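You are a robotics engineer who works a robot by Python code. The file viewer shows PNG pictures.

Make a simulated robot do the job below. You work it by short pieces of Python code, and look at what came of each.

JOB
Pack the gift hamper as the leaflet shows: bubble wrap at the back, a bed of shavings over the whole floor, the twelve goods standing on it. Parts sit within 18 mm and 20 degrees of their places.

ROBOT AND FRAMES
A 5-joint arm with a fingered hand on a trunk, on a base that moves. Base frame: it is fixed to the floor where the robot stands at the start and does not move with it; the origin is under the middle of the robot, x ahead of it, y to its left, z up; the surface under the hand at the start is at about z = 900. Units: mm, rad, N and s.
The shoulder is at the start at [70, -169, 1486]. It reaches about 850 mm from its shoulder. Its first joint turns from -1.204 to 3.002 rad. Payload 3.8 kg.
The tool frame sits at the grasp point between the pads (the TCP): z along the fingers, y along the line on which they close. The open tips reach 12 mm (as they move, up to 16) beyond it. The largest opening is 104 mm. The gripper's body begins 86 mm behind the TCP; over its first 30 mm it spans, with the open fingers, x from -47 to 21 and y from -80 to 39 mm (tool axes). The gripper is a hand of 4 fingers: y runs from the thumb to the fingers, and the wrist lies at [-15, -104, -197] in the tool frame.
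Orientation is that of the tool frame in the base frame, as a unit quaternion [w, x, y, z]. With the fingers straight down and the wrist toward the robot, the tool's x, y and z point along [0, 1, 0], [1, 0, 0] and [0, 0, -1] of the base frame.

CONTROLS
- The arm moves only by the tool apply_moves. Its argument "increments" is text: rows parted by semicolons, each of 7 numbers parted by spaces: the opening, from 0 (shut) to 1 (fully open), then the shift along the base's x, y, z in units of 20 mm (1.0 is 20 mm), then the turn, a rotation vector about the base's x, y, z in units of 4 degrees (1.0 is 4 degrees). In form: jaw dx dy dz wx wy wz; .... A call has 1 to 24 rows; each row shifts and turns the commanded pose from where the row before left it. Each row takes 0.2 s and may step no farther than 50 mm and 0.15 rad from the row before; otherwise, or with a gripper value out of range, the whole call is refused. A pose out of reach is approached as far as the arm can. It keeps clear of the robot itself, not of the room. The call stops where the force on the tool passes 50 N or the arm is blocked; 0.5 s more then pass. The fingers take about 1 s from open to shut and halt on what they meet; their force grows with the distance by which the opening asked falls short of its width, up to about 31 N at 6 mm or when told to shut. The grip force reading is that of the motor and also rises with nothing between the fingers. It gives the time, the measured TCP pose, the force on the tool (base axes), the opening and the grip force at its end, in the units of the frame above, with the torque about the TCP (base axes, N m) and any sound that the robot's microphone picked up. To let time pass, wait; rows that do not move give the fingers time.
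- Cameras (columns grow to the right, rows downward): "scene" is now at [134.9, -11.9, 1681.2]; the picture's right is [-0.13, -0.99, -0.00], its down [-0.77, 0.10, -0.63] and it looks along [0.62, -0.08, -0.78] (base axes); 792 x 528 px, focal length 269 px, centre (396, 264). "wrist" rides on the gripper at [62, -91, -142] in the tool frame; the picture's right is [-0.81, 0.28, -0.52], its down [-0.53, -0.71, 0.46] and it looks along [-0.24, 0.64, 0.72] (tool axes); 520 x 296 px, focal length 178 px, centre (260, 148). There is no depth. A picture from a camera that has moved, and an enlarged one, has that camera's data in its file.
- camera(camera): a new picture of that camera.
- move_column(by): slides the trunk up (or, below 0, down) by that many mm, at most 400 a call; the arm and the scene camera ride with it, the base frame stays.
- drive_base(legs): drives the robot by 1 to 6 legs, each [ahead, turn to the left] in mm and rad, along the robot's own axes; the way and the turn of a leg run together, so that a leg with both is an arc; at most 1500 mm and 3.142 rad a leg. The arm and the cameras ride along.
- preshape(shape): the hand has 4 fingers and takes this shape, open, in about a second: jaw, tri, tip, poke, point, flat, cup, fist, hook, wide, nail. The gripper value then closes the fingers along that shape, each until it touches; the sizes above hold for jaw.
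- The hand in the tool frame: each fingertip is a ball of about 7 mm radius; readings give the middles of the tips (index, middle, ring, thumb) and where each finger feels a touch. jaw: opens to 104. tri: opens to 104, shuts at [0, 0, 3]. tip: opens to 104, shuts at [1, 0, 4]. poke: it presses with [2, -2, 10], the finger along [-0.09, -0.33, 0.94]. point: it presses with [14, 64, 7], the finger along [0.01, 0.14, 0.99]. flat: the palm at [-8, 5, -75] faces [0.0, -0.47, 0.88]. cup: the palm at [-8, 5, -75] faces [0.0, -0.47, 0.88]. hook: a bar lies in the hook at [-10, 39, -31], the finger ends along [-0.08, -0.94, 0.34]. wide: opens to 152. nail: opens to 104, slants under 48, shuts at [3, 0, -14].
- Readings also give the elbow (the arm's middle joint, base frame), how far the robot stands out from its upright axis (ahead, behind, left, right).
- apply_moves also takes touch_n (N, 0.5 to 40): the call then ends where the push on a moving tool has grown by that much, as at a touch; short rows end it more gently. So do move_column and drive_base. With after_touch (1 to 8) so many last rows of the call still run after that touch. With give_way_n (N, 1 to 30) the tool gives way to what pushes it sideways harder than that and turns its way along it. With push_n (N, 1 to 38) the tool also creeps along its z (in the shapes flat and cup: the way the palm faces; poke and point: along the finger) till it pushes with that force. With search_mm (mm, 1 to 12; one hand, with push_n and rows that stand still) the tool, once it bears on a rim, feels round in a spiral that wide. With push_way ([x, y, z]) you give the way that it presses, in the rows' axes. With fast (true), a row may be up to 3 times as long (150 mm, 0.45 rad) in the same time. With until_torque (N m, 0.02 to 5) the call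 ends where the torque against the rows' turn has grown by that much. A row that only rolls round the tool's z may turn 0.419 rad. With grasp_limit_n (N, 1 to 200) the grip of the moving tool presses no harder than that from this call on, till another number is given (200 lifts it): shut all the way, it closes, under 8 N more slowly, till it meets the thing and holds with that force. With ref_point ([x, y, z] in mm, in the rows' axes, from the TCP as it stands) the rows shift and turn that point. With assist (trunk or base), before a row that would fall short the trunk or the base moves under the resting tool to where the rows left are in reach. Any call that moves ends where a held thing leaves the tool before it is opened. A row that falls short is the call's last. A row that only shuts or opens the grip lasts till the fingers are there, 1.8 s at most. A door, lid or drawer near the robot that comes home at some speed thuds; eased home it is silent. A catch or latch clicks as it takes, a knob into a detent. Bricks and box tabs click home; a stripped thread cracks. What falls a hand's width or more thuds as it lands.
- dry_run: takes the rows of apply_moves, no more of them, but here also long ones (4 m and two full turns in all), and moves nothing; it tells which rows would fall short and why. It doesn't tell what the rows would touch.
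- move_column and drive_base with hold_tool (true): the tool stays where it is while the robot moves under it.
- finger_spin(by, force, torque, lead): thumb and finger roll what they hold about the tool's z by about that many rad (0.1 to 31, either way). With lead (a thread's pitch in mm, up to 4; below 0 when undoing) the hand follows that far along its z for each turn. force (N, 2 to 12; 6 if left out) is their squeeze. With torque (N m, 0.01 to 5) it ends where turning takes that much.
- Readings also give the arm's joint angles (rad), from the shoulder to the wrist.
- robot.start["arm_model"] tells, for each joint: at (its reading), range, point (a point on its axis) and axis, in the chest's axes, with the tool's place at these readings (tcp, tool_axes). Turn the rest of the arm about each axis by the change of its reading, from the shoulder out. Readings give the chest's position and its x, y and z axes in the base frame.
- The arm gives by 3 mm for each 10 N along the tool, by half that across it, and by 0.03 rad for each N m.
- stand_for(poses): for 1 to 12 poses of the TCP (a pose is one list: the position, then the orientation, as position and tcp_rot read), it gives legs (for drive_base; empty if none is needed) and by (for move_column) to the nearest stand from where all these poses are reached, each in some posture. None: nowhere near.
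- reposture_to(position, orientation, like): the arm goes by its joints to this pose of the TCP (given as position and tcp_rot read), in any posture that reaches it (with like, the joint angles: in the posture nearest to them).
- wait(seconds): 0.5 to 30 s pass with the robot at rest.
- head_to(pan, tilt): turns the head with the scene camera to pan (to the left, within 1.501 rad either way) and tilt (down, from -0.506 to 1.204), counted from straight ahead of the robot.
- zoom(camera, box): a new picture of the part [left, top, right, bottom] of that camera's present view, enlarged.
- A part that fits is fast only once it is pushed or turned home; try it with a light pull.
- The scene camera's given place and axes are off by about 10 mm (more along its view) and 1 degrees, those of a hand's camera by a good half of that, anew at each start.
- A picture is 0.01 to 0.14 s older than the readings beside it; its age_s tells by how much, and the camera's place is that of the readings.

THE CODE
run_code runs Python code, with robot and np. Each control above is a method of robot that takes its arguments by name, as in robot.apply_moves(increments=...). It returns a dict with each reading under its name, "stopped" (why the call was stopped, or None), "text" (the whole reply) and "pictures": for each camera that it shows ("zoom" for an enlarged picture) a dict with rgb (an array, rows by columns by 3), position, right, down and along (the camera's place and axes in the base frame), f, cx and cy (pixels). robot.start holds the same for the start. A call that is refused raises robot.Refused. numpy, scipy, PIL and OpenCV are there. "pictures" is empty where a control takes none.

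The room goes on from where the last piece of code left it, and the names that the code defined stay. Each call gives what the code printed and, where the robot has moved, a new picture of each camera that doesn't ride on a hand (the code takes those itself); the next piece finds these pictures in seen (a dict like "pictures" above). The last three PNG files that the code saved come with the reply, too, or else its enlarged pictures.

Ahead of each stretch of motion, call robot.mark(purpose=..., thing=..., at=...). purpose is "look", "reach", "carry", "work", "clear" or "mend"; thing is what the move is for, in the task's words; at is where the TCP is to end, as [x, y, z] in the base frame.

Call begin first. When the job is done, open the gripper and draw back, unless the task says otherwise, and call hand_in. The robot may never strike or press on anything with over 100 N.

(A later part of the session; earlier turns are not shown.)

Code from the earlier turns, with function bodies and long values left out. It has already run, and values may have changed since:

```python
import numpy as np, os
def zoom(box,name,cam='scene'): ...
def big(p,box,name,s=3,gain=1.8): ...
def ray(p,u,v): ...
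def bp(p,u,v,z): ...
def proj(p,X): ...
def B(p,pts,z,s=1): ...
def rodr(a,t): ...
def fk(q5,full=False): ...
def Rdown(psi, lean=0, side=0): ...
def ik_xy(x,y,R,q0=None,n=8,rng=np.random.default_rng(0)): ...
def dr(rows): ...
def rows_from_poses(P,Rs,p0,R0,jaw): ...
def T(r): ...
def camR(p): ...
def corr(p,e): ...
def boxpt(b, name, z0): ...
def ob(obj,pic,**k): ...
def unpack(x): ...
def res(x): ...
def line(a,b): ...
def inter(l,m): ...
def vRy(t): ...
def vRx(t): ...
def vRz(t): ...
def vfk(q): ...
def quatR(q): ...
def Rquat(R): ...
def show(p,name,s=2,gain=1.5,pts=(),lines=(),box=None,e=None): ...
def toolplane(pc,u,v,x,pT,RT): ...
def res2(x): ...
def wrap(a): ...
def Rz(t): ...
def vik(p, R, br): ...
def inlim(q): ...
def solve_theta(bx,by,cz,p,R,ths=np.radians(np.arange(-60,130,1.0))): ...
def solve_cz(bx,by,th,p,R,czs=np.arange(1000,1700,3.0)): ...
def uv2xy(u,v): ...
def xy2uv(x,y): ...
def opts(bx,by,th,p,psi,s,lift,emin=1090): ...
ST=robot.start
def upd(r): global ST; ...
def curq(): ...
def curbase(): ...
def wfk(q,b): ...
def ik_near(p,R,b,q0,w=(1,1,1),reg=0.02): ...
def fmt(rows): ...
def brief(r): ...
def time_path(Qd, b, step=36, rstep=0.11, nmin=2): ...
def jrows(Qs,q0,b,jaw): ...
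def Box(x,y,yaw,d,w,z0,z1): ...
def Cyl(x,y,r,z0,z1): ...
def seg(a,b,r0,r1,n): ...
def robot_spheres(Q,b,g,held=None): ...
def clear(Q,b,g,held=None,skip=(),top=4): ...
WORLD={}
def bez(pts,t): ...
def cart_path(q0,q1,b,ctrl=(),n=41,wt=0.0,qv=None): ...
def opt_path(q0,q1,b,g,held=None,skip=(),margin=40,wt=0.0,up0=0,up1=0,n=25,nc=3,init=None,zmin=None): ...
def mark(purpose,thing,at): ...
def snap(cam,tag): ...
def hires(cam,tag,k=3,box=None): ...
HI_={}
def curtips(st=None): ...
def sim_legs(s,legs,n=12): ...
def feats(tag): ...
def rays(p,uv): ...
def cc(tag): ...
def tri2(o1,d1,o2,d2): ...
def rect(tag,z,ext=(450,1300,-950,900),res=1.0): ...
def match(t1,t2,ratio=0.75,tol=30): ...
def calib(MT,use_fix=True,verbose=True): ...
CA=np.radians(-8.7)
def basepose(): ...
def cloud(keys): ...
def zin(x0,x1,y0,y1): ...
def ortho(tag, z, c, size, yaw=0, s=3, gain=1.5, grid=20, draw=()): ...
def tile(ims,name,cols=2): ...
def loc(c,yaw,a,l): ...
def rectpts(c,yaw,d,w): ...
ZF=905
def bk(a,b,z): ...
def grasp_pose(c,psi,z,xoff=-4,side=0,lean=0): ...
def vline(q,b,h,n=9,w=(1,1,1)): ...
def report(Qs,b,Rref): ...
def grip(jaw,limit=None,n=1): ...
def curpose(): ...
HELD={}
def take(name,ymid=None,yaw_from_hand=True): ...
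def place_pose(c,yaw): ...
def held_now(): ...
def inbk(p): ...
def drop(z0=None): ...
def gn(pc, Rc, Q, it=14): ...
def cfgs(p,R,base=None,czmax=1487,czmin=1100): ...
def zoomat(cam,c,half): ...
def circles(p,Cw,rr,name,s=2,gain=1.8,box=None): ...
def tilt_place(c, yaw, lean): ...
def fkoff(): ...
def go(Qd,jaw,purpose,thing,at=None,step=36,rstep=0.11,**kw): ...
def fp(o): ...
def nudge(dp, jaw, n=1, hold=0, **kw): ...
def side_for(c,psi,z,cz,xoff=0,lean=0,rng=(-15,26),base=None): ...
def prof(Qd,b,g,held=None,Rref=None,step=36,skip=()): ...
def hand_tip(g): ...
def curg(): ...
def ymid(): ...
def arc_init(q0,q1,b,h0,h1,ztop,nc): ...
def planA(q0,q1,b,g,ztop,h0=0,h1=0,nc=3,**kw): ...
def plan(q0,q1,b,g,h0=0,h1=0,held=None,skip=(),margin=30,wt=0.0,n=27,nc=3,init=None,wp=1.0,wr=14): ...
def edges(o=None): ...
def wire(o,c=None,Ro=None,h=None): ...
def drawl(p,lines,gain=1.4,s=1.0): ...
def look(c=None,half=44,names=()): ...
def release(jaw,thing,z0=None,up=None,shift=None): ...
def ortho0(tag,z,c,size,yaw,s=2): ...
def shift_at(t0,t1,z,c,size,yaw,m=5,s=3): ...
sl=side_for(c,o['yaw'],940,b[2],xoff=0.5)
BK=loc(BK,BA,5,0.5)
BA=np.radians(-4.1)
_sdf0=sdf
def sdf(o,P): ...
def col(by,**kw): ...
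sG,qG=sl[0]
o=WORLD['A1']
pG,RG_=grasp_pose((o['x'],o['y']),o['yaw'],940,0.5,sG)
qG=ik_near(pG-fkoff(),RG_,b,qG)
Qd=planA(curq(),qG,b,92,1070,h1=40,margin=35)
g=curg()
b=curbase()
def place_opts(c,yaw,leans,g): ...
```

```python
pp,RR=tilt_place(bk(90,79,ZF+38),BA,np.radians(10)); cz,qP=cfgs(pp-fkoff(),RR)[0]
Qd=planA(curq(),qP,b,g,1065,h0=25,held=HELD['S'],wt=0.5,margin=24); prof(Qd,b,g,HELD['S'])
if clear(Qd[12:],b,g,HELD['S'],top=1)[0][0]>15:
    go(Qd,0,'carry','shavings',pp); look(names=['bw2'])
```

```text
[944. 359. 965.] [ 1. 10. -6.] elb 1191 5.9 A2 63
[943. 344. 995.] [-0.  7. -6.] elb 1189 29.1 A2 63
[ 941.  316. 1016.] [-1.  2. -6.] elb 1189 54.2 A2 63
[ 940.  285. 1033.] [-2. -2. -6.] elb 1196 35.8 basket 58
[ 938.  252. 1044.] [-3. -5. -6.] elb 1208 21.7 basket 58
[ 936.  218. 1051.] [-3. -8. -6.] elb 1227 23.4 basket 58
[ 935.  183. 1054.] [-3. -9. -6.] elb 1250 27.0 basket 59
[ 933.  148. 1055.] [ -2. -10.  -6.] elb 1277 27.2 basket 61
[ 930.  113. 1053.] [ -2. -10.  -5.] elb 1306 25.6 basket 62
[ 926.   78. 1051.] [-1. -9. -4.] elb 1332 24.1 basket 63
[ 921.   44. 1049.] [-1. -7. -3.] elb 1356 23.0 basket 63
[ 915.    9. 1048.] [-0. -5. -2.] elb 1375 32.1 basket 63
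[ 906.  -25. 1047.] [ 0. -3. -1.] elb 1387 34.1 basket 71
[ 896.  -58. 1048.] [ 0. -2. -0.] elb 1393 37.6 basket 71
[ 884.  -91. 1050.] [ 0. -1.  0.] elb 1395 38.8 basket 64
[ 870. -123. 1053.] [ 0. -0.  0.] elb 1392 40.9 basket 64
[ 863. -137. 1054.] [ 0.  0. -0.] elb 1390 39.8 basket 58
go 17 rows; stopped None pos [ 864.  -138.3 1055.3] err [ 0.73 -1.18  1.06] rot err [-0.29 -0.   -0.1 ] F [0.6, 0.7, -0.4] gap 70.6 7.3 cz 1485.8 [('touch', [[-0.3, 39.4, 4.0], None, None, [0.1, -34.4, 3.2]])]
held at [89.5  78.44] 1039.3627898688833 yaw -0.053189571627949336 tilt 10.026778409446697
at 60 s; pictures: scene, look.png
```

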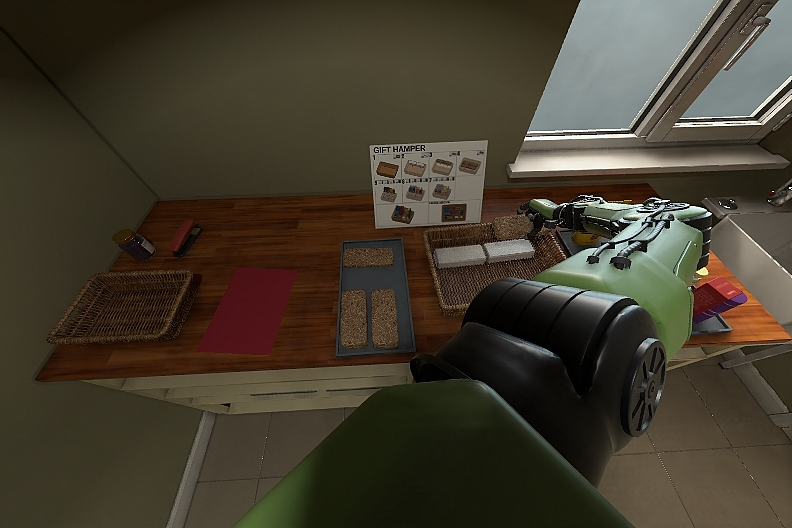

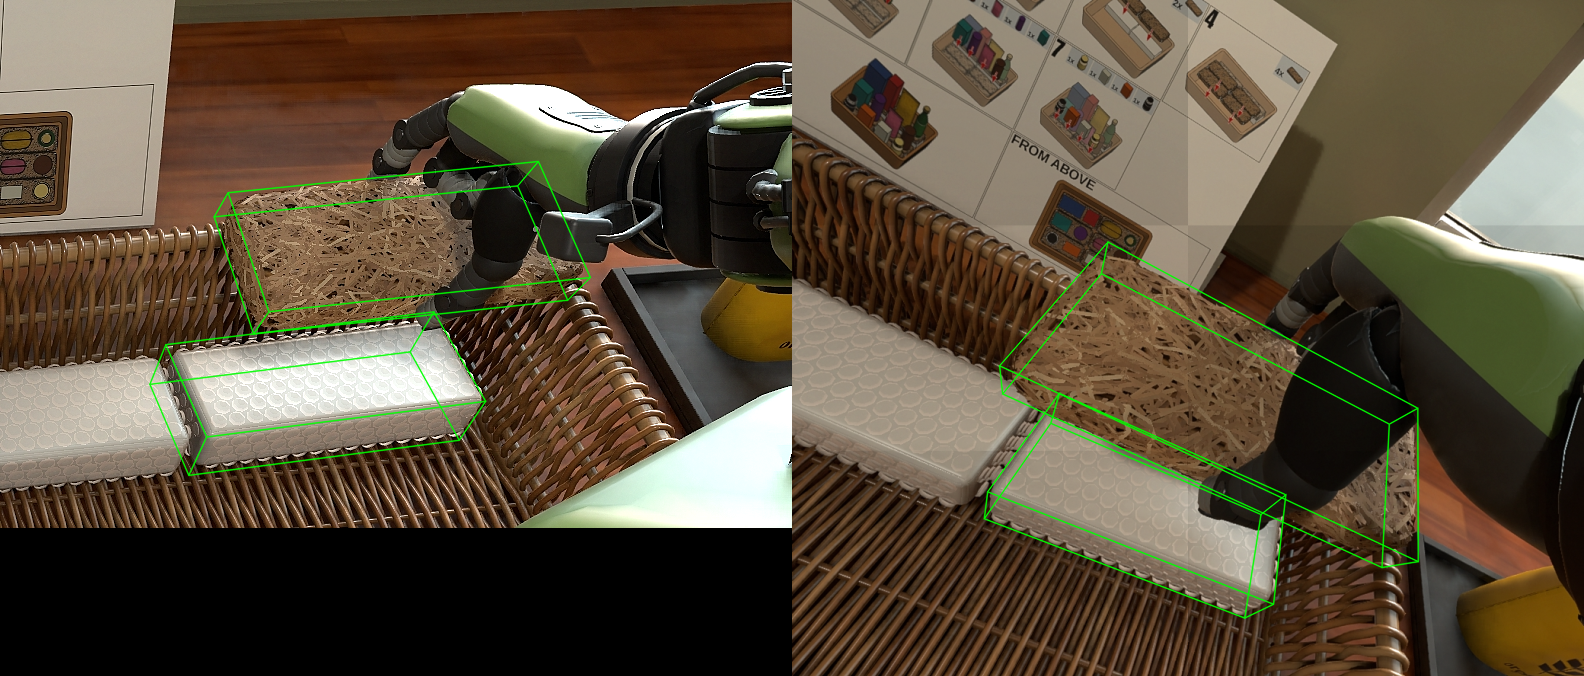

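```python
r=col(pp[2]-ST['position'][2]-0.5); 
release(0.755,'shavings',ZF+38)
HI_['t']=zoomat('scene',[900,350,940],44); o=WORLD['A2']
a1=ortho('t',925,(o['x'],o['y']),(140,240),CA,s=3.2,draw=[fp(o)]); tile([a1],'a.png',1)
HI_['t']=zoomat('scene',bk(0,60,940),50)
tile([ortho('t',965,bk(0,50,0),(220,460),BA,s=3,draw=[fp(WORLD['A1'])])],'b.png',1)
```

```text
col -90.4 stopped None pos [863.4, -138.0, 965.1] F [0.4, -0.1, 4.6] gap 69.6 7.9 cz 1390.8 [('touch', [[-0.2, 39.5, 3.8], None, None, [0.9, -35.8, 4.3]])]
set A1 [89.15 77.7 ] 949.1326870106553 0.3688548095784978 tilt 9.633924155568184
open [[-0.1, 47.8, 4.0], [-9.0, -3.5, -49.5], [-24.7, -6.8, -59.1], [-1.4, -46.6, 3.5]] None [0.5, 0.1, 0.6] []
col 95.3 stopped None pos [866.0, -136.9, 1060.1] F [0.3, -0.2, -0.2] gap 78.6 0.1 cz 1485.9 []
at 65 s; pictures: scene, a.png, b.png
```

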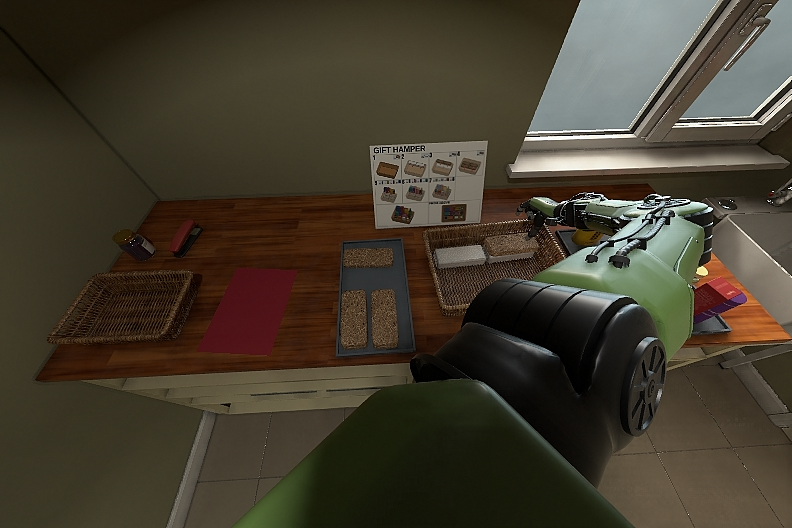

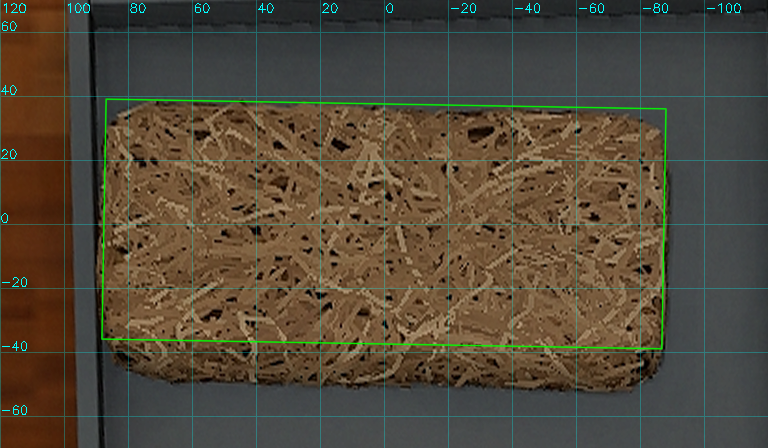

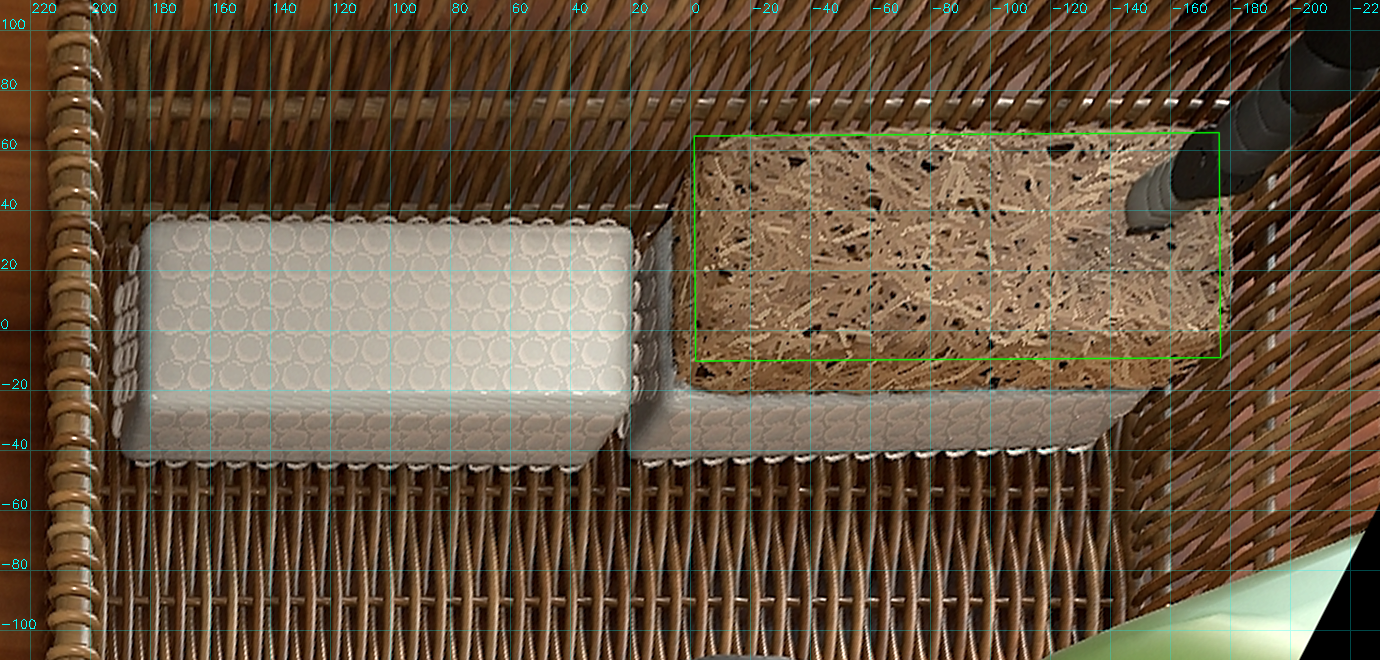

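```python
def col(by,**kw):
    r=upd(robot.move_column(by=float(min(by,ST['trunk travel left (down, up)'][1])),**kw)); print('col %.1f'%by,'stopped',r['stopped'],'pos',r['position'],'F',r['force'],'gap',r['finger_gap'],r['finger_force'],'cz',curbase()[2],[(k,r[k]) for k in r if k=='touch' or 'sound' in k]); return r
c=bk(90,79.5,0); WORLD['A1'].update(x=c[0],y=c[1],yaw=BA+0.005)
o=WORLD['A2']; b=curbase(); sl=side_for((o['x'],o['y']),o['yaw'],918,b[2],xoff=0.5); print(sl); sG,qG=sl[0]
pG,RG_=grasp_pose((o['x'],o['y']),o['yaw'],918.5,0.5,sG); qG=ik_near(pG,RG_,b,qG)
Qd=planA(curq(),qG,b,92,1070,h1=40,margin=35); prof(Qd,b,92)
if clear(Qd,b,92,top=1,skip=('A2',))[0][0]>3:
    go(Qd,0.86,'reach','shavings',pG); print(pG,ST['fingertips']); look(names=['A2'])
```

```text
[(np.float64(0.15971103791401162), array([ 0.38,  0.3 ,  0.95, -0.75,  0.73]))]
[ 876. -117. 1059.] [ -2. -10.   6.] elb 1399 58.1 basket 10
[ 890.  -86. 1057.] [ -1. -11.   6.] elb 1401 57.3 basket 10
[ 902.  -54. 1057.] [ -2. -12.   5.] elb 1401 57.2 basket 10
[ 913.  -22. 1057.] [ -2. -14.   5.] elb 1395 58.1 basket 10
[ 921.   12. 1058.] [ -2. -16.   4.] elb 1384 61.1 basket 10
[ 927.   45. 1061.] [ -3. -18.   2.] elb 1367 65.1 basket 33
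[ 932.   79. 1063.] [ -3. -19.   1.] elb 1343 63.3 basket 33
[ 935.  113. 1064.] [ -3. -21.   0.] elb 1316 43.6 basket 33
[ 937.  147. 1063.] [ -3. -21.  -1.] elb 1287 34.9 basket 33
[ 938.  181. 1060.] [ -3. -20.  -2.] elb 1259 33.2 basket 33
[ 939.  215. 1053.] [ -2. -19.  -2.] elb 1233 38.8 basket 33
[ 940.  247. 1042.] [ -2. -16.  -2.] elb 1213 60.2 basket 33
[ 941.  278. 1028.] [ -2. -13.  -2.] elb 1199 75.8 basket 27
[ 942.  308. 1010.] [ -1. -10.  -1.] elb 1191 67.4 A2 33
[943. 335. 990.] [-1. -5. -1.] elb 1189 52.1 A2 33
[944. 357. 965.] [-1. -1. -1.] elb 1193 32.9 A2 33
[944. 359. 932.] [-0. -0. -0.] elb 1195 8.7 A2 33
[944. 359. 918.] [-0.  0.  0.] elb 1197 4.1 A2 35
go 18 rows; stopped None pos [944.7 358.1 920.5] err [ 0.22 -0.65  2.  ] rot err [-0.03 -0.03  0.02] F [-0.3, -0.2, 0.1] gap 88.4 0.0 cz 1486.8 []
[944.48 358.75 918.5 ] [[-0.1, 51.0, 4.5], [-8.9, -3.4, -47.2], [-25.3, -7.0, -55.0], [-0.6, -51.8, 2.1]]
at 70 s; pictures: scene, look.png
```

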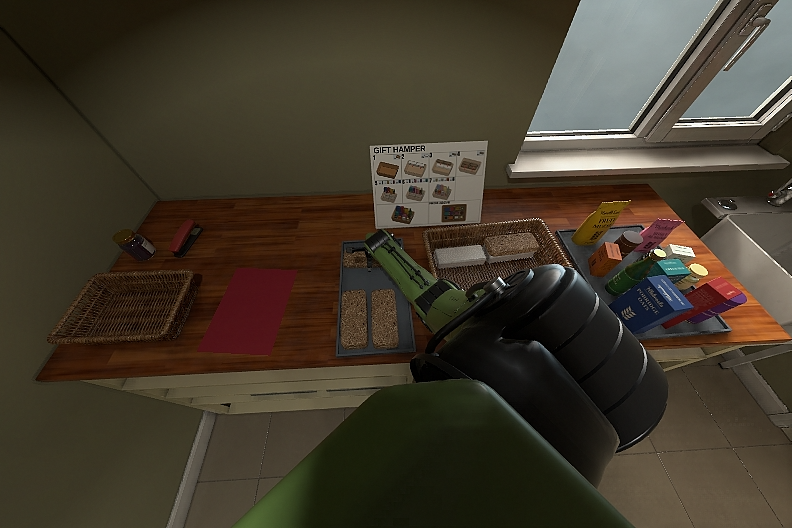

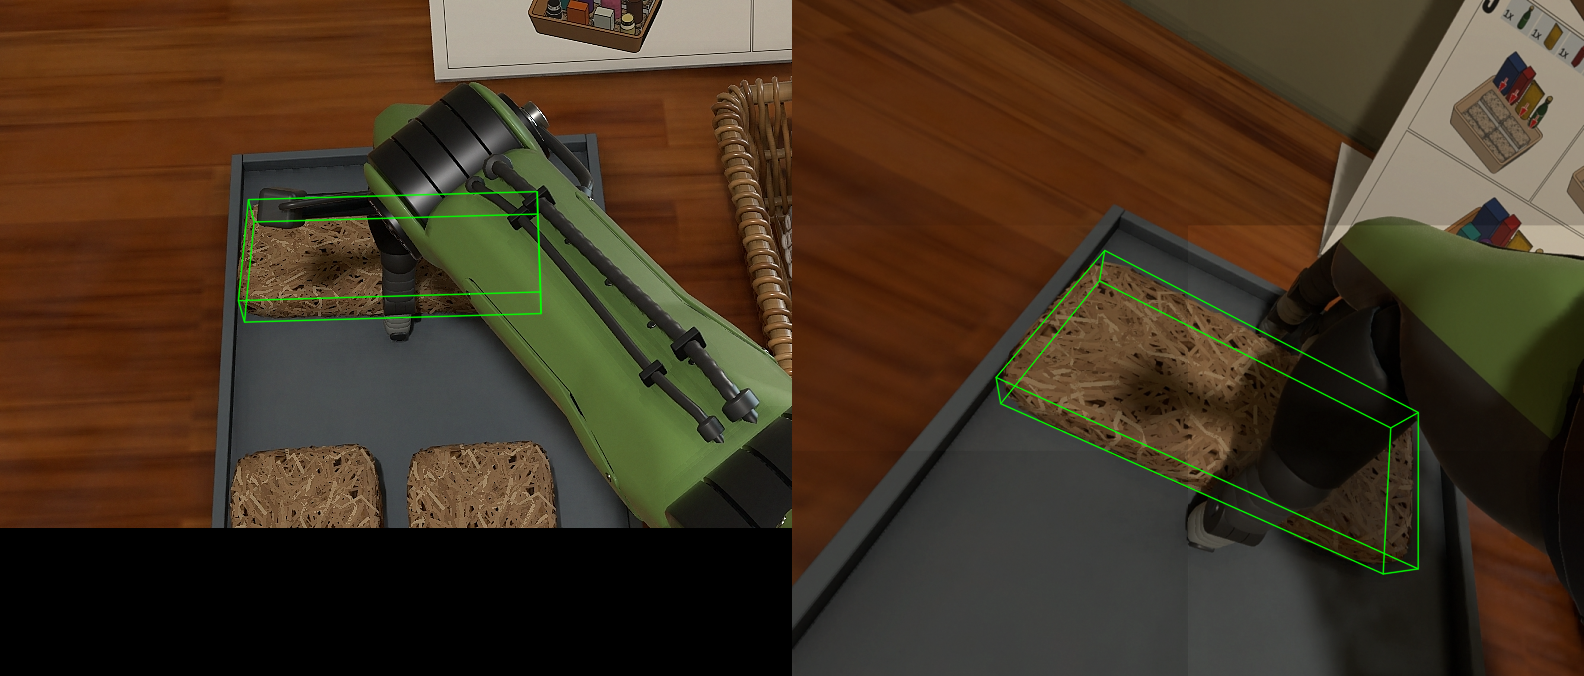

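```python
r=grip(0,8); take('A2',ymid()); g=curg(); b=curbase(); print(g)
pp,RR=tilt_place(bk(-91.5,77.5,ZF+38),BA,np.radians(9)); cz,qP=cfgs(pp,RR)[0]; bP=b.copy(); bP[2]=cz; print(cz,clear(qP,bP,g,HELD['S'],top=3))
Qd=planA(curq(),qP,b,g,1060,h0=25,held=HELD['S'],wt=0.5,margin=24); prof(Qd,b,g,HELD['S'])
if 66<ST['finger_gap']<76 and clear(Qd[12:],b,g,HELD['S'],top=1)[0][0]>15:
    go(Qd,0,'carry','shavings',pp); look(names=['bw1','A1'])
```

```text
{'stopped': None, 'time_s': 71.2, 'position': [944.7, 358.0, 920.5], 'tcp_rot': [-0.052, 0.762, 0.643, 0.062], 'force': [0.3, -0.1, 0.5], 'finger_gap': 68.1, 'finger_force': 7.9, 'joint angles': [0.38, 0.305, 0.0, 0.963, 0.0, -0.75, 0.73], 'robot x, y, heading': [251.1, 367.1, 0.534], 'chest position': [250.2, 365.5, 1486.8]}
   mean force : [-0.05, -0.1, -0.04]
   touch : [[0.4, 36.8, 3.6], None, None, [-0.5, -37.4, 2.7]]
   joints allow a turn about the tool's z of : [0.0, 0.0]
[[-0.3, 42.0, 3.5], [-9.1, -3.3, -51.6], [-24.6, -6.6, -60.2], [0.2, -43.1, 2.9]]
held A2 bottom centre in tool [-1.64 -0.31 17.46]
(42.0, 43.1)
1411.1469596903605 [(0.4, 'bw1', 0, 58), (5.8, 'basket', 0, 10), (6.3, 'A1', 0, 64)]
[944. 358. 940.] [ 1.  9. -6.] elb 1195 4.9 counter 63
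[942. 350. 969.] [ 0.  7. -6.] elb 1191 26.0 counter 63
[937. 332. 994.] [-0.  4. -6.] elb 1188 52.2 counter 63
[ 929.  308. 1017.] [-1.  0. -6.] elb 1190 49.1 basket 64
[ 920.  282. 1035.] [-2. -3. -6.] elb 1199 31.5 basket 58
[ 913.  252. 1048.] [-2. -6. -6.] elb 1215 21.9 basket 58
[ 906.  220. 1056.] [-2. -8. -6.] elb 1240 25.4 basket 58
[ 900.  187. 1059.] [-2. -9. -5.] elb 1274 30.3 basket 59
[ 895.  155. 1059.] [-1. -9. -4.] elb 1312 31.3 basket 60
[ 891.  122. 1056.] [-0. -7. -3.] elb 1351 29.6 basket 61
[ 886.   90. 1051.] [ 1. -4. -2.] elb 1385 27.3 basket 62
[ 881.   57. 1045.] [ 0. -1. -0.] elb 1406 23.5 basket 63
[ 878.   43. 1042.] [ 0. -0.  0.] elb 1411 23.6 basket 63
go 13 rows; stopped None pos [ 878.9   43.2 1042.4] err [0.52 0.68 0.55] rot err [ 0.01  0.09 -0.13] F [-0.6, 1.3, 0.6] gap 68.0 8.3 cz 1486.8 [('touch', [[0.4, 37.2, 3.6], None, None, [-0.2, -36.5, 2.4]])]
held at [-92.21  77.49] 1025.0648126327621 yaw -0.1331914498384832 tilt 8.91023297604145
at 74 s; pictures: scene, look.png
```

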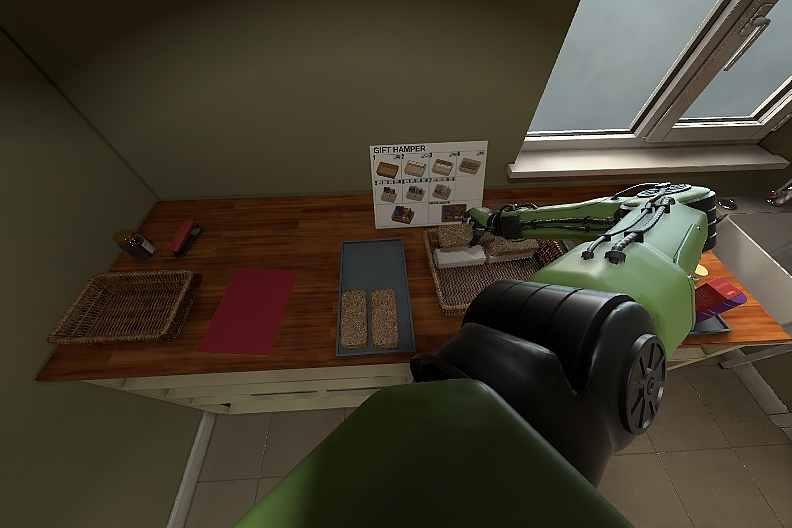

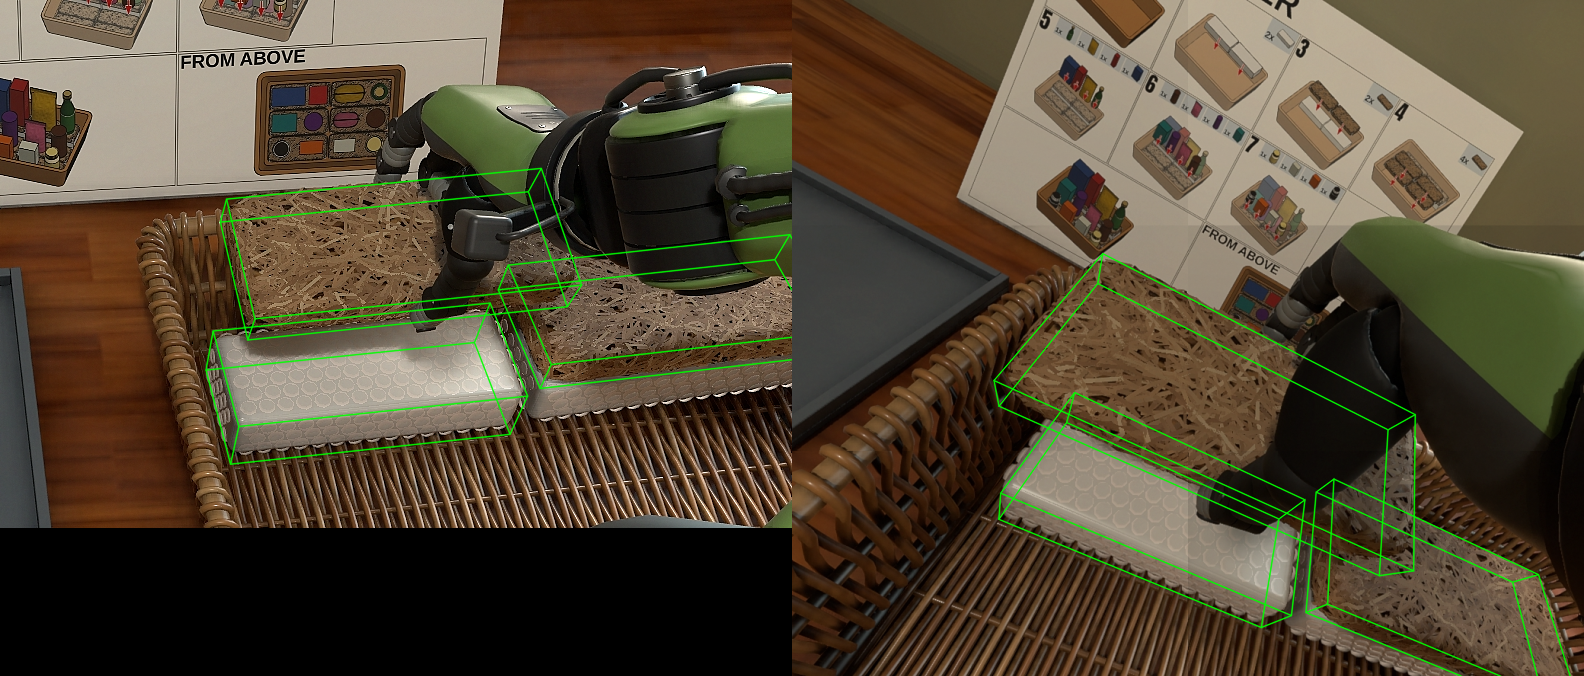

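```python
r=col(pp[2]-ST['position'][2]+0.5); 
release(0.76,'shavings',ZF+38)
HI_['t']=zoomat('scene',[710,370,940],44); c0=(700,365)
tile([ortho('t',947,c0,(240,240),CA,s=3.2,draw=[fp(WORLD['B1']),fp(WORLD['C1'])]),ortho('t',911,c0,(240,240),CA,s=3.2,draw=[fp(WORLD['B1']),fp(WORLD['C1'])])],'a.png',2)
HI_['t']=zoomat('scene',bk(0,60,940),50)
tile([ortho('t',965,bk(0,50,0),(220,460),BA,s=3,draw=[fp(WORLD['A1']),fp(WORLD['A2'])])],'b.png',1)
bb=basepose()
def tiltR(c,z,psi,s,lean):
    p,R=grasp_pose(c,psi,z,0.5,s); ax=np.cross([np.cos(psi),np.sin(psi),0],[0,0,1.]); return p,rodr(ax,lean)@R
for s in (0,8,16):
  for t in (6,14,22,30.5,38):
    base=[bb[0],bb[1],np.radians(t)]; out=[]
    for n in ('C1','B1','C2','B2'):
        o=WORLD[n]; out.append(n+str([round(c) for c,q in cfgs(*grasp_pose((o['x'],o['y']),o['yaw'],o['z1']-7,0.5,np.radians(s)),base,czmax=1520)]))
    for n,a,b_,z,l in (('ml',-91,-5,935,22),('mr',91,-5,935,22),('fl',-91,-79,942,0),('fr',91,-79,942,0)):
        out.append(n+str([round(c) for c,q in cfgs(*tiltR(bk(a,b_,0),z,BA,np.radians(s),np.radians(l)),base,czmax=1520)]))
    print(s,t,' '.join(out))
```

```text
col -75.7 stopped None pos [876.6, 42.0, 968.7] F [-0.1, -0.6, 1.1] gap 67.7 7.8 cz 1411.1 [('touch', [[0.1, 36.5, 4.0], None, None, [0.1, -36.5, 3.6]])]
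set A2 [-90.82  75.25] 951.3598468119071 -0.12032326795606242 tilt 8.83363698773533
open [[0.0, 46.9, 3.4], [-9.1, -3.4, -46.9], [-24.4, -6.9, -55.3], [0.5, -48.4, 3.1]] None [-0.5, 0.0, 0.0] []
col 74.9 stopped None pos [877.4, 43.1, 1042.2] F [0.5, 0.6, -0.5] gap 78.0 0.0 cz 1486.1 []
0 6 C1[] B1[] C2[] B2[] ml[1176] mr[1287] fl[1316] fr[1357]
0 14 C1[] B1[] C2[] B2[] ml[] mr[1416] fl[1354] fr[1406]
0 22 C1[] B1[] C2[] B2[] ml[] mr[1506] fl[1404] fr[1455]
0 30.5 C1[1273] B1[] C2[1250] B2[] ml[] mr[] fl[1501] fr[1507]
0 38 C1[1339] B1[1230] C2[1316] B2[1207] ml[] mr[] fl[] fr[]
8 6 C1[] B1[] C2[] B2[] ml[1185] mr[1280] fl[1306] fr[1349]
8 14 C1[] B1[] C2[] B2[] ml[1359] mr[1385] fl[1360] fr[1400]
8 22 C1[] B1[] C2[] B2[] ml[] mr[1463] fl[1420] fr[1447]
8 30.5 C1[1265] B1[] C2[1242] B2[] ml[] mr[1487] fl[1504] fr[1490]
8 38 C1[1334] B1[1221] C2[1312] B2[1198] ml[] mr[] fl[] fr[1517]
16 6 C1[] B1[] C2[] B2[] ml[1198] mr[1263] fl[1302] fr[1335]
16 14 C1[] B1[] C2[] B2[] ml[1349] mr[1358] fl[1366] fr[1387]
16 22 C1[] B1[] C2[] B2[] ml[1511] mr[1425] fl[1430] fr[1432]
16 30.5 C1[1247] B1[] C2[1224] B2[] ml[] mr[1449] fl[1505] fr[1469]
16 38 C1[1323] B1[1199] C2[1300] B2[1176] ml[] mr[] fl[] fr[1487]
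at 79 s; pictures: scene, a.png, b.png
```

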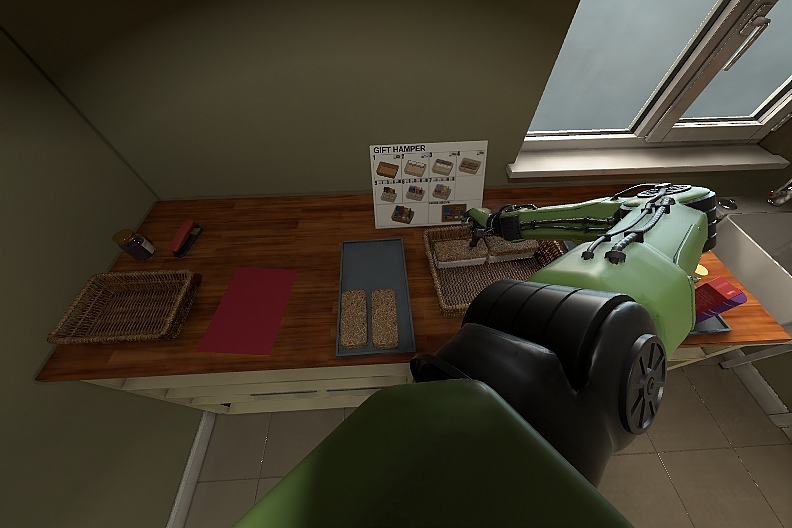

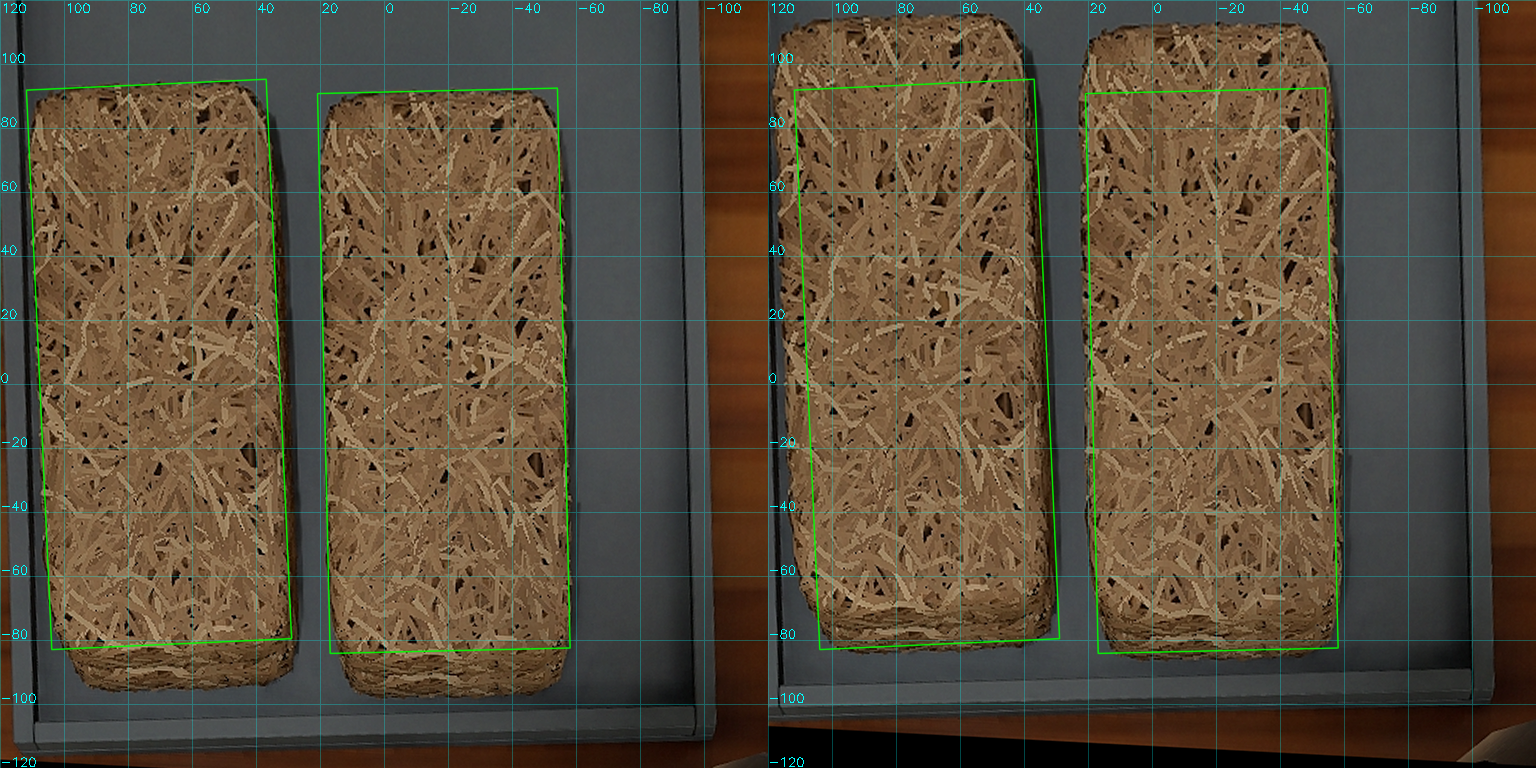

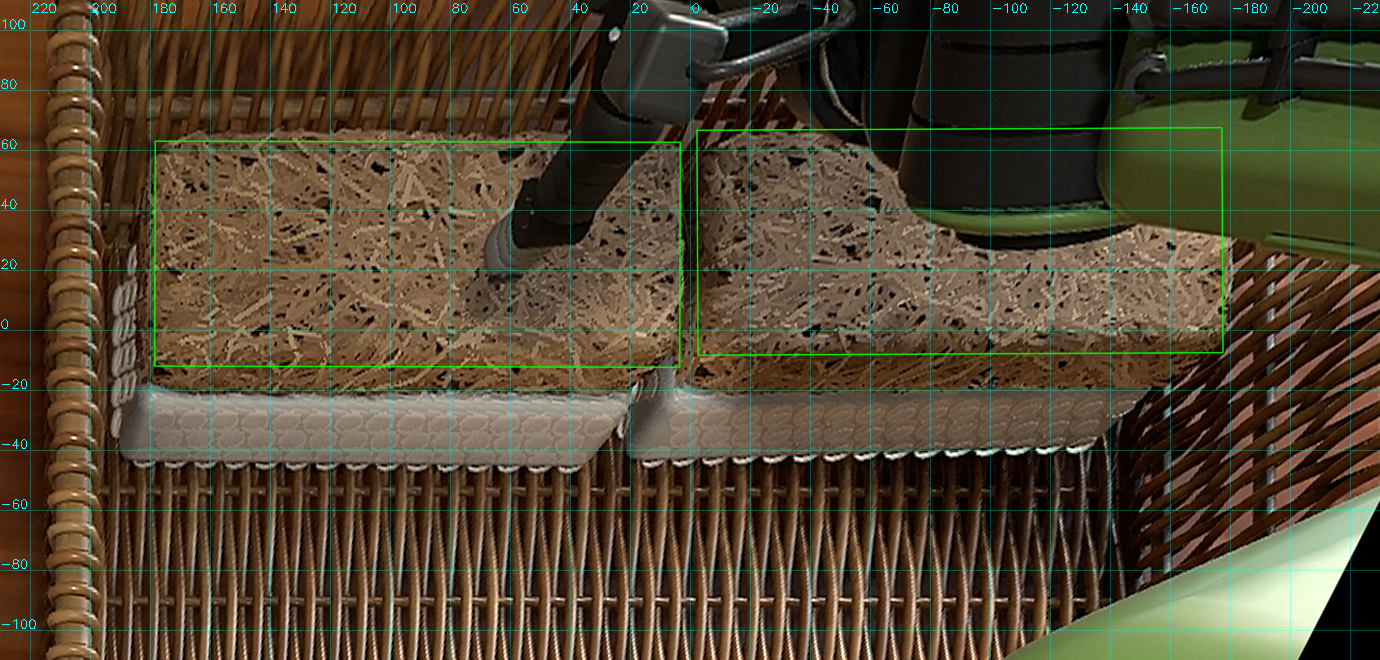

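```python
c=bk(-91,77,0); WORLD['A2'].update(x=c[0],y=c[1],yaw=BA)
for k in ('A1','A2','B1','B2','C1','C2'): WORLD[k]['d']=74
def virt(name,p,R):
    # the grasp as it would be, without touching the room model
    global ST
    keep=(ST,dict(HELD),dict(WORLD)); ST=dict(ST,position=list(p),tcp_rot=Rquat(R))
    import io,contextlib
    with contextlib.redirect_stdout(io.StringIO()): take(name)
    ST=keep[0]; WORLD.clear(); WORLD.update(keep[2])
def best_theta(p,R,czs=(1300,1350,1400,1450),ths=np.arange(-10,60,2.),base=None):
    bb=basepose() if base is None else base; out=[]
    for t in ths:
        for c,q in cfgs(p,R,[bb[0],bb[1],np.radians(t)]): out.append((t,c,q))
    return out
for s in (8,16):
    o=WORLD['C1']; pG,RG_=grasp_pose((o['x'],o['y']),o['yaw'],942,0.5,np.radians(s)); virt('C1',pG,RG_)
    for nm,a,b_ in (('mr',91,0),('ml',-91,-3)):
        for lean in (22,26):
            pp,RR=tilt_place(bk(a,b_,ZF),BA,np.radians(lean)); L=best_theta(pp,RR)
            if not L: print(s,nm,lean,'none'); continue
            t,cz,q=max([l for l in L if l[1]<1470] or L,key=lambda l:l[0]); bP=np.array([*basepose()[:2],cz,np.radians(t)])
            print(s,nm,lean,t,round(cz),q,clear(q,bP,(45,45),top=4))
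HELD.clear()
```

```text
8 mr 22 22.0 1467 [-0.33  0.92  0.71  0.5   1.21] [(1.8, 'A1', 0, 10), (3.3, 'bw2', 0, 10), (4.5, 'basket', 0, 53), (6.4, 'counter', 0, 33)]
8 mr 26 18.0 1459 [-0.29  0.9   0.78  0.49  1.13] [(-2.7, 'basket', 0, 52), (5.0, 'A1', 0, 10), (5.5, 'counter', 0, 33), (8.8, 'bw2', 0, 10)]
8 ml 22 14.0 1388 [-0.41  0.89  1.72 -0.35  1.13] [(2.1, 'bw1', 0, 10), (2.3, 'A2', 0, 10), (4.2, 'basket', 0, 53), (6.4, 'counter', 0, 33)]
8 ml 26 12.0 1444 [-0.29  0.68  1.5  -0.16  0.87] [(-4.7, 'basket', 0, 52), (5.5, 'A2', 0, 10), (5.5, 'counter', 0, 33), (7.8, 'bw1', 0, 10)]
16 mr 22 32.0 1449 [-0.27  0.91  0.17  0.98  1.35] [(-0.8, 'basket', 0, 53), (1.9, 'A1', 0, 10), (3.5, 'bw2', 0, 10), (6.5, 'counter', 0, 33)]
16 mr 26 28.0 1453 [-0.22  0.89  0.24  0.96  1.27] [(-8.1, 'basket', 0, 53), (5.1, 'A1', 0, 10), (5.5, 'counter', 0, 33), (9.1, 'bw2', 0, 10)]
16 ml 22 18.0 1449 [-0.4   0.81  1.41  0.    1.17] [(-1.4, 'basket', 0, 53), (2.3, 'bw1', 0, 10), (2.4, 'A2', 0, 10), (6.5, 'counter', 0, 33)]
16 ml 26 16.0 1463 [-0.33  0.72  1.33  0.09  1.04] [(-8.1, 'basket', 0, 53), (5.5, 'counter', 0, 33), (5.6, 'A2', 0, 10), (8.0, 'bw1', 0, 10)]
at 79 s; pictures: none, as the robot has not moved
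```

```python
for s in (0,8):
    o=WORLD['C1']; pG,RG_=grasp_pose((o['x'],o['y']),o['yaw'],942,0.5,np.radians(s)); virt('C1',pG,RG_)
    for nm,a,b_,lean in (('mr',91,-6,15),('mr',91,-10,10),('mr',91,-4,18),('ml',-91,-10,15),('ml',-91,-14,10),('ml',-91,-8,18)):
            pp,RR=tilt_place(bk(a,b_,ZF),BA,np.radians(lean)); L=best_theta(pp,RR)
            if not L: print(s,nm,lean,'none'); continue
            t,cz,q=max([l for l in L if l[1]<1455] or L,key=lambda l:l[0]); bP=np.array([*basepose()[:2],cz,np.radians(t)])
            print(s,nm,b_,lean,t,round(cz),q,clear(q,bP,(45,45),top=3,skip=('counter',)))
HELD.clear()
```

```text
0 mr -6 15 20.0 1439 [-0.51  1.06  1.1   0.1   1.29] [(2.6, 'bw2', 0, 10), (3.4, 'A1', 0, 10), (19.7, 'basket', 0, 53)]
0 mr -10 10 24.0 1440 [-0.63  1.11  1.07  0.1   1.43] [(3.9, 'bw2', 0, 10), (5.5, 'A1', 0, 9), (28.2, 'basket', 0, 52)]
0 mr -4 18 18.0 1442 [-0.44  1.01  1.08  0.11  1.2 ] [(2.6, 'bw2', 0, 10), (2.8, 'A1', 0, 10), (14.4, 'basket', 0, 53)]
0 ml -10 15 18.0 1361 [-0.55  1.12  1.88 -0.64  1.34] [(2.2, 'bw1', 0, 10), (4.9, 'A2', 0, 10), (17.1, 'basket', 0, 52)]
0 ml -14 10 24.0 1426 [-0.58  1.02  1.69 -0.53  1.32] [(3.4, 'bw1', 0, 10), (7.0, 'A2', 0, 9), (25.3, 'basket', 0, 52)]
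0 ml -8 18 14.0 1291 [-0.58  1.36  2.04 -0.73  1.54] [(2.1, 'bw1', 0, 10), (4.3, 'A2', 0, 10), (11.7, 'basket', 0, 52)]
8 mr -6 15 24.0 1448 [-0.51  1.03  0.87  0.38  1.39] [(2.7, 'bw2', 0, 10), (3.4, 'A1', 0, 10), (16.8, 'basket', 0, 53)]
8 mr -10 10 28.0 1448 [-0.61  1.06  0.83  0.39  1.5 ] [(3.9, 'bw2', 0, 10), (5.5, 'A1', 0, 9), (25.4, 'basket', 0, 53)]
8 mr -4 18 22.0 1449 [-0.45  1.    0.87  0.39  1.32] [(2.6, 'bw2', 0, 10), (2.9, 'A1', 0, 10), (11.4, 'basket', 0, 53)]
8 ml -10 15 20.0 1422 [-0.51  0.96  1.63 -0.33  1.28] [(2.2, 'bw1', 0, 10), (4.9, 'A2', 0, 10), (15.4, 'basket', 0, 52)]
8 ml -14 10 24.0 1425 [-0.63  1.06  1.62 -0.33  1.46] [(3.5, 'bw1', 0, 10), (7.0, 'A2', 0, 9), (23.5, 'basket', 0, 52)]
8 ml -8 18 18.0 1435 [-0.43  0.85  1.58 -0.28  1.14] [(2.2, 'bw1', 0, 10), (4.4, 'A2', 0, 10), (10.1, 'basket', 0, 52)]
at 79 s; pictures: none, as the robot has not moved
```

```python
o=WORLD['C1']; s=np.radians(12)
pG,RG_=grasp_pose(loc((o['x'],o['y']),o['yaw'],-4,0),o['yaw'],941.5,0.5,s); czG,qG=cfgs(pG,RG_)[0]; print(czG,qG)
virt('C1',pG,RG_); place_opts(bk(91,-7,ZF),BA,(12,15),(46,40)); HELD.clear()
b=curbase(); bG=b.copy(); bG[2]=czG; print(clear(qG,bG,(49,49),top=4))
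Qd=planA(curq(),qG,b,84,1100,margin=35); prof(Qd,b,84)
```

```text
1264.9194810711667 [-0.83  2.12  2.07  0.25  1.52]
12 1456 [-0.53  0.99  0.62  0.6   1.48] [ 775.86 -132.39  928.  ] [(4.8, 'bw2', 0, 10), (6.7, 'A1', 0, 9), (8.9, 'basket', 0, 58)] open: [(1.9, 'bw2', 0, 10), (4.2, 'A1', 0, 9)]
15 1467 [-0.44  0.94  0.5   0.68  1.4 ] [ 774.62 -132.31  929.48] [(6.5, 'bw2', 0, 10), (7.4, 'A1', 0, 10), (8.9, 'basket', 0, 58)] open: [(3.6, 'bw2', 0, 10), (4.4, 'A1', 0, 10)]
[(-0.4, 'C1', 0, 9), (-0.2, 'B1', 0, 10), (8.4, 'B2', 0, 10), (8.9, 'C2', 0, 10)]
[ 873.   58. 1045.] [  3.  -9. -83.] elb 1418 42.0 basket 10
[ 865.   83. 1048.] [  3.  -8. -77.] elb 1428 45.8 basket 10
[ 856.  107. 1053.] [  3.  -7. -71.] elb 1438 53.0 basket 10
[ 847.  131. 1058.] [  2.  -6. -65.] elb 1448 52.3 basket 10
[ 836.  155. 1064.] [  2.  -5. -58.] elb 1458 53.9 basket 33
[ 825.  178. 1071.] [  2.  -5. -52.] elb 1469 54.4 basket 33
[ 813.  201. 1078.] [  2.  -4. -46.] elb 1480 59.7 basket 33
[ 801.  223. 1086.] [  1.  -3. -40.] elb 1492 67.9 basket 33
[ 788.  244. 1095.] [  1.  -3. -34.] elb 1504 77.6 basket 33
[ 774.  264. 1105.] [  1.  -2. -28.] elb 1517 90.8 basket 33
[ 759.  283. 1116.] [  1.  -1. -21.] elb 1530 106.3 basket 33
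[ 743.  302. 1128.] [  1.  -1. -15.] elb 1544 123.3 basket 33
[ 727.  319. 1141.] [ 1. -0. -9.] elb 1559 141.5 basket 33
[ 710.  335. 1156.] [ 0.  0. -3.] elb 1576 160.8 basket 33
[ 701.  342. 1163.] [-0. -0. -0.] elb 1585 178.1 basket 33
at 79 s; pictures: none, as the robot has not moved
```

```python
go(Qd,0.81,'reach','shavings',pG)
col(964-ST['position'][2]); print(ST['fingertips'],np.array(ST['position'])-pG)
def tipsin(o): return [Rz(-o['yaw'])@(t-[o['x'],o['y'],0]) for t in (curtips()[0],curtips()[3])]
print(tipsin(WORLD['C1'])); look(names=['C1','B1'])
```

```text
go 15 rows; stopped None pos [ 701.4  342.2 1162.9] err [0.18 0.34 0.22] rot err [0.15 0.07 0.  ] F [0.9, 0.4, 0.5] gap 82.4 0.0 cz 1485.8 []
col -198.9 stopped None pos [702.0, 342.5, 964.3] F [0.3, -0.2, 0.8] gap 82.4 0.0 cz 1287.5 []
[[-0.2, 48.5, 3.4], [-9.1, -3.4, -46.9], [-24.4, -6.9, -55.3], [0.3, -50.9, 3.7]] [ 0.78  0.64 22.8 ]
[array([ 45.24,  -0.66, 960.96]), array([-54.16,  -0.13, 960.72])]
at 85 s; pictures: scene, look.png
```

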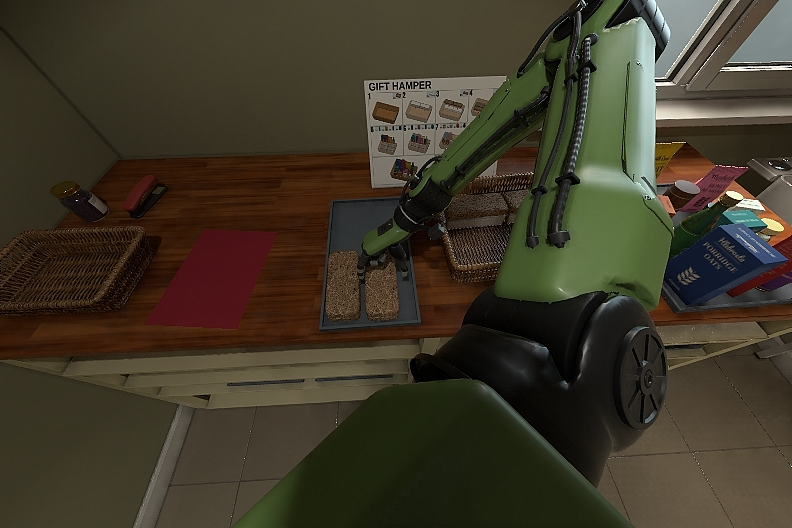

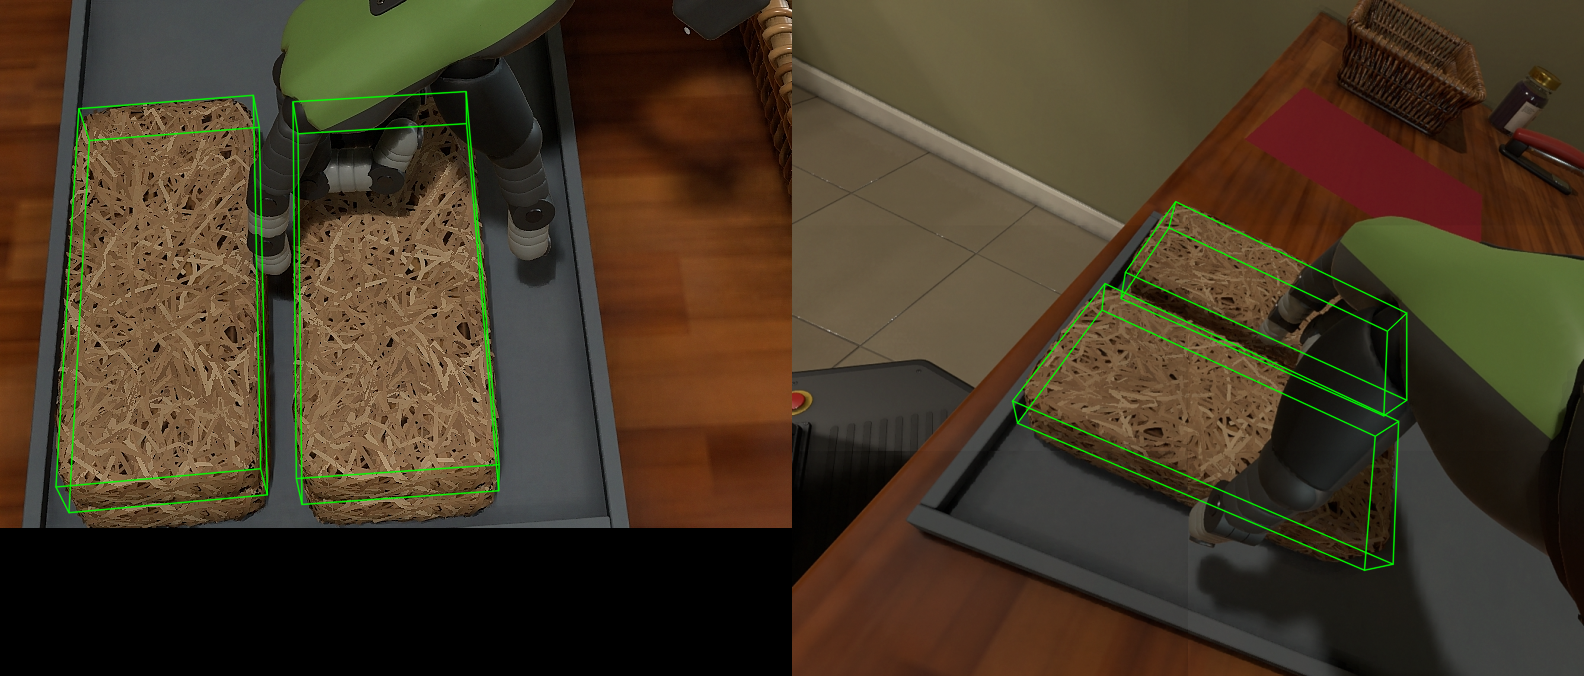

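```python
r=col(pG[2]-ST['position'][2],touch_n=5)
if not r['stopped']:
    r=grip(0,8)
look(names=['C1','B1'])
```

```text
col -22.8 stopped None pos [701.1, 341.4, 942.2] F [0.3, -0.4, 0.1] gap 82.4 0.1 cz 1268.2 []
{'stopped': None, 'time_s': 88.3, 'position': [701.1, 341.3, 942.0], 'tcp_rot': [-0.105, 0.064, 0.992, 0.007], 'force': [-0.1, -0.3, 0.1], 'finger_gap': 69.3, 'finger_force': 7.8, 'joint angles': [-0.829, 2.117, 0.0, 2.068, 0.0, 0.243, 1.518], 'robot x, y, heading': [251.1, 367.1, 0.534], 'chest position': [249.2, 365.8, 1268.2]}
   mean force : [0.1, -0.21, -0.01]
   touch : [[0.1, 36.6, 4.2], None, None, [-0.8, -37.6, 2.9]]
   joints allow a turn about the tool's z of : [0.0, 0.0]
[[0.1, 40.7, 3.9], [-10.0, -3.6, -51.2], [-24.4, -7.3, -60.5], [-0.6, -42.9, 3.0]]
at 88 s; pictures: scene, look.png
```

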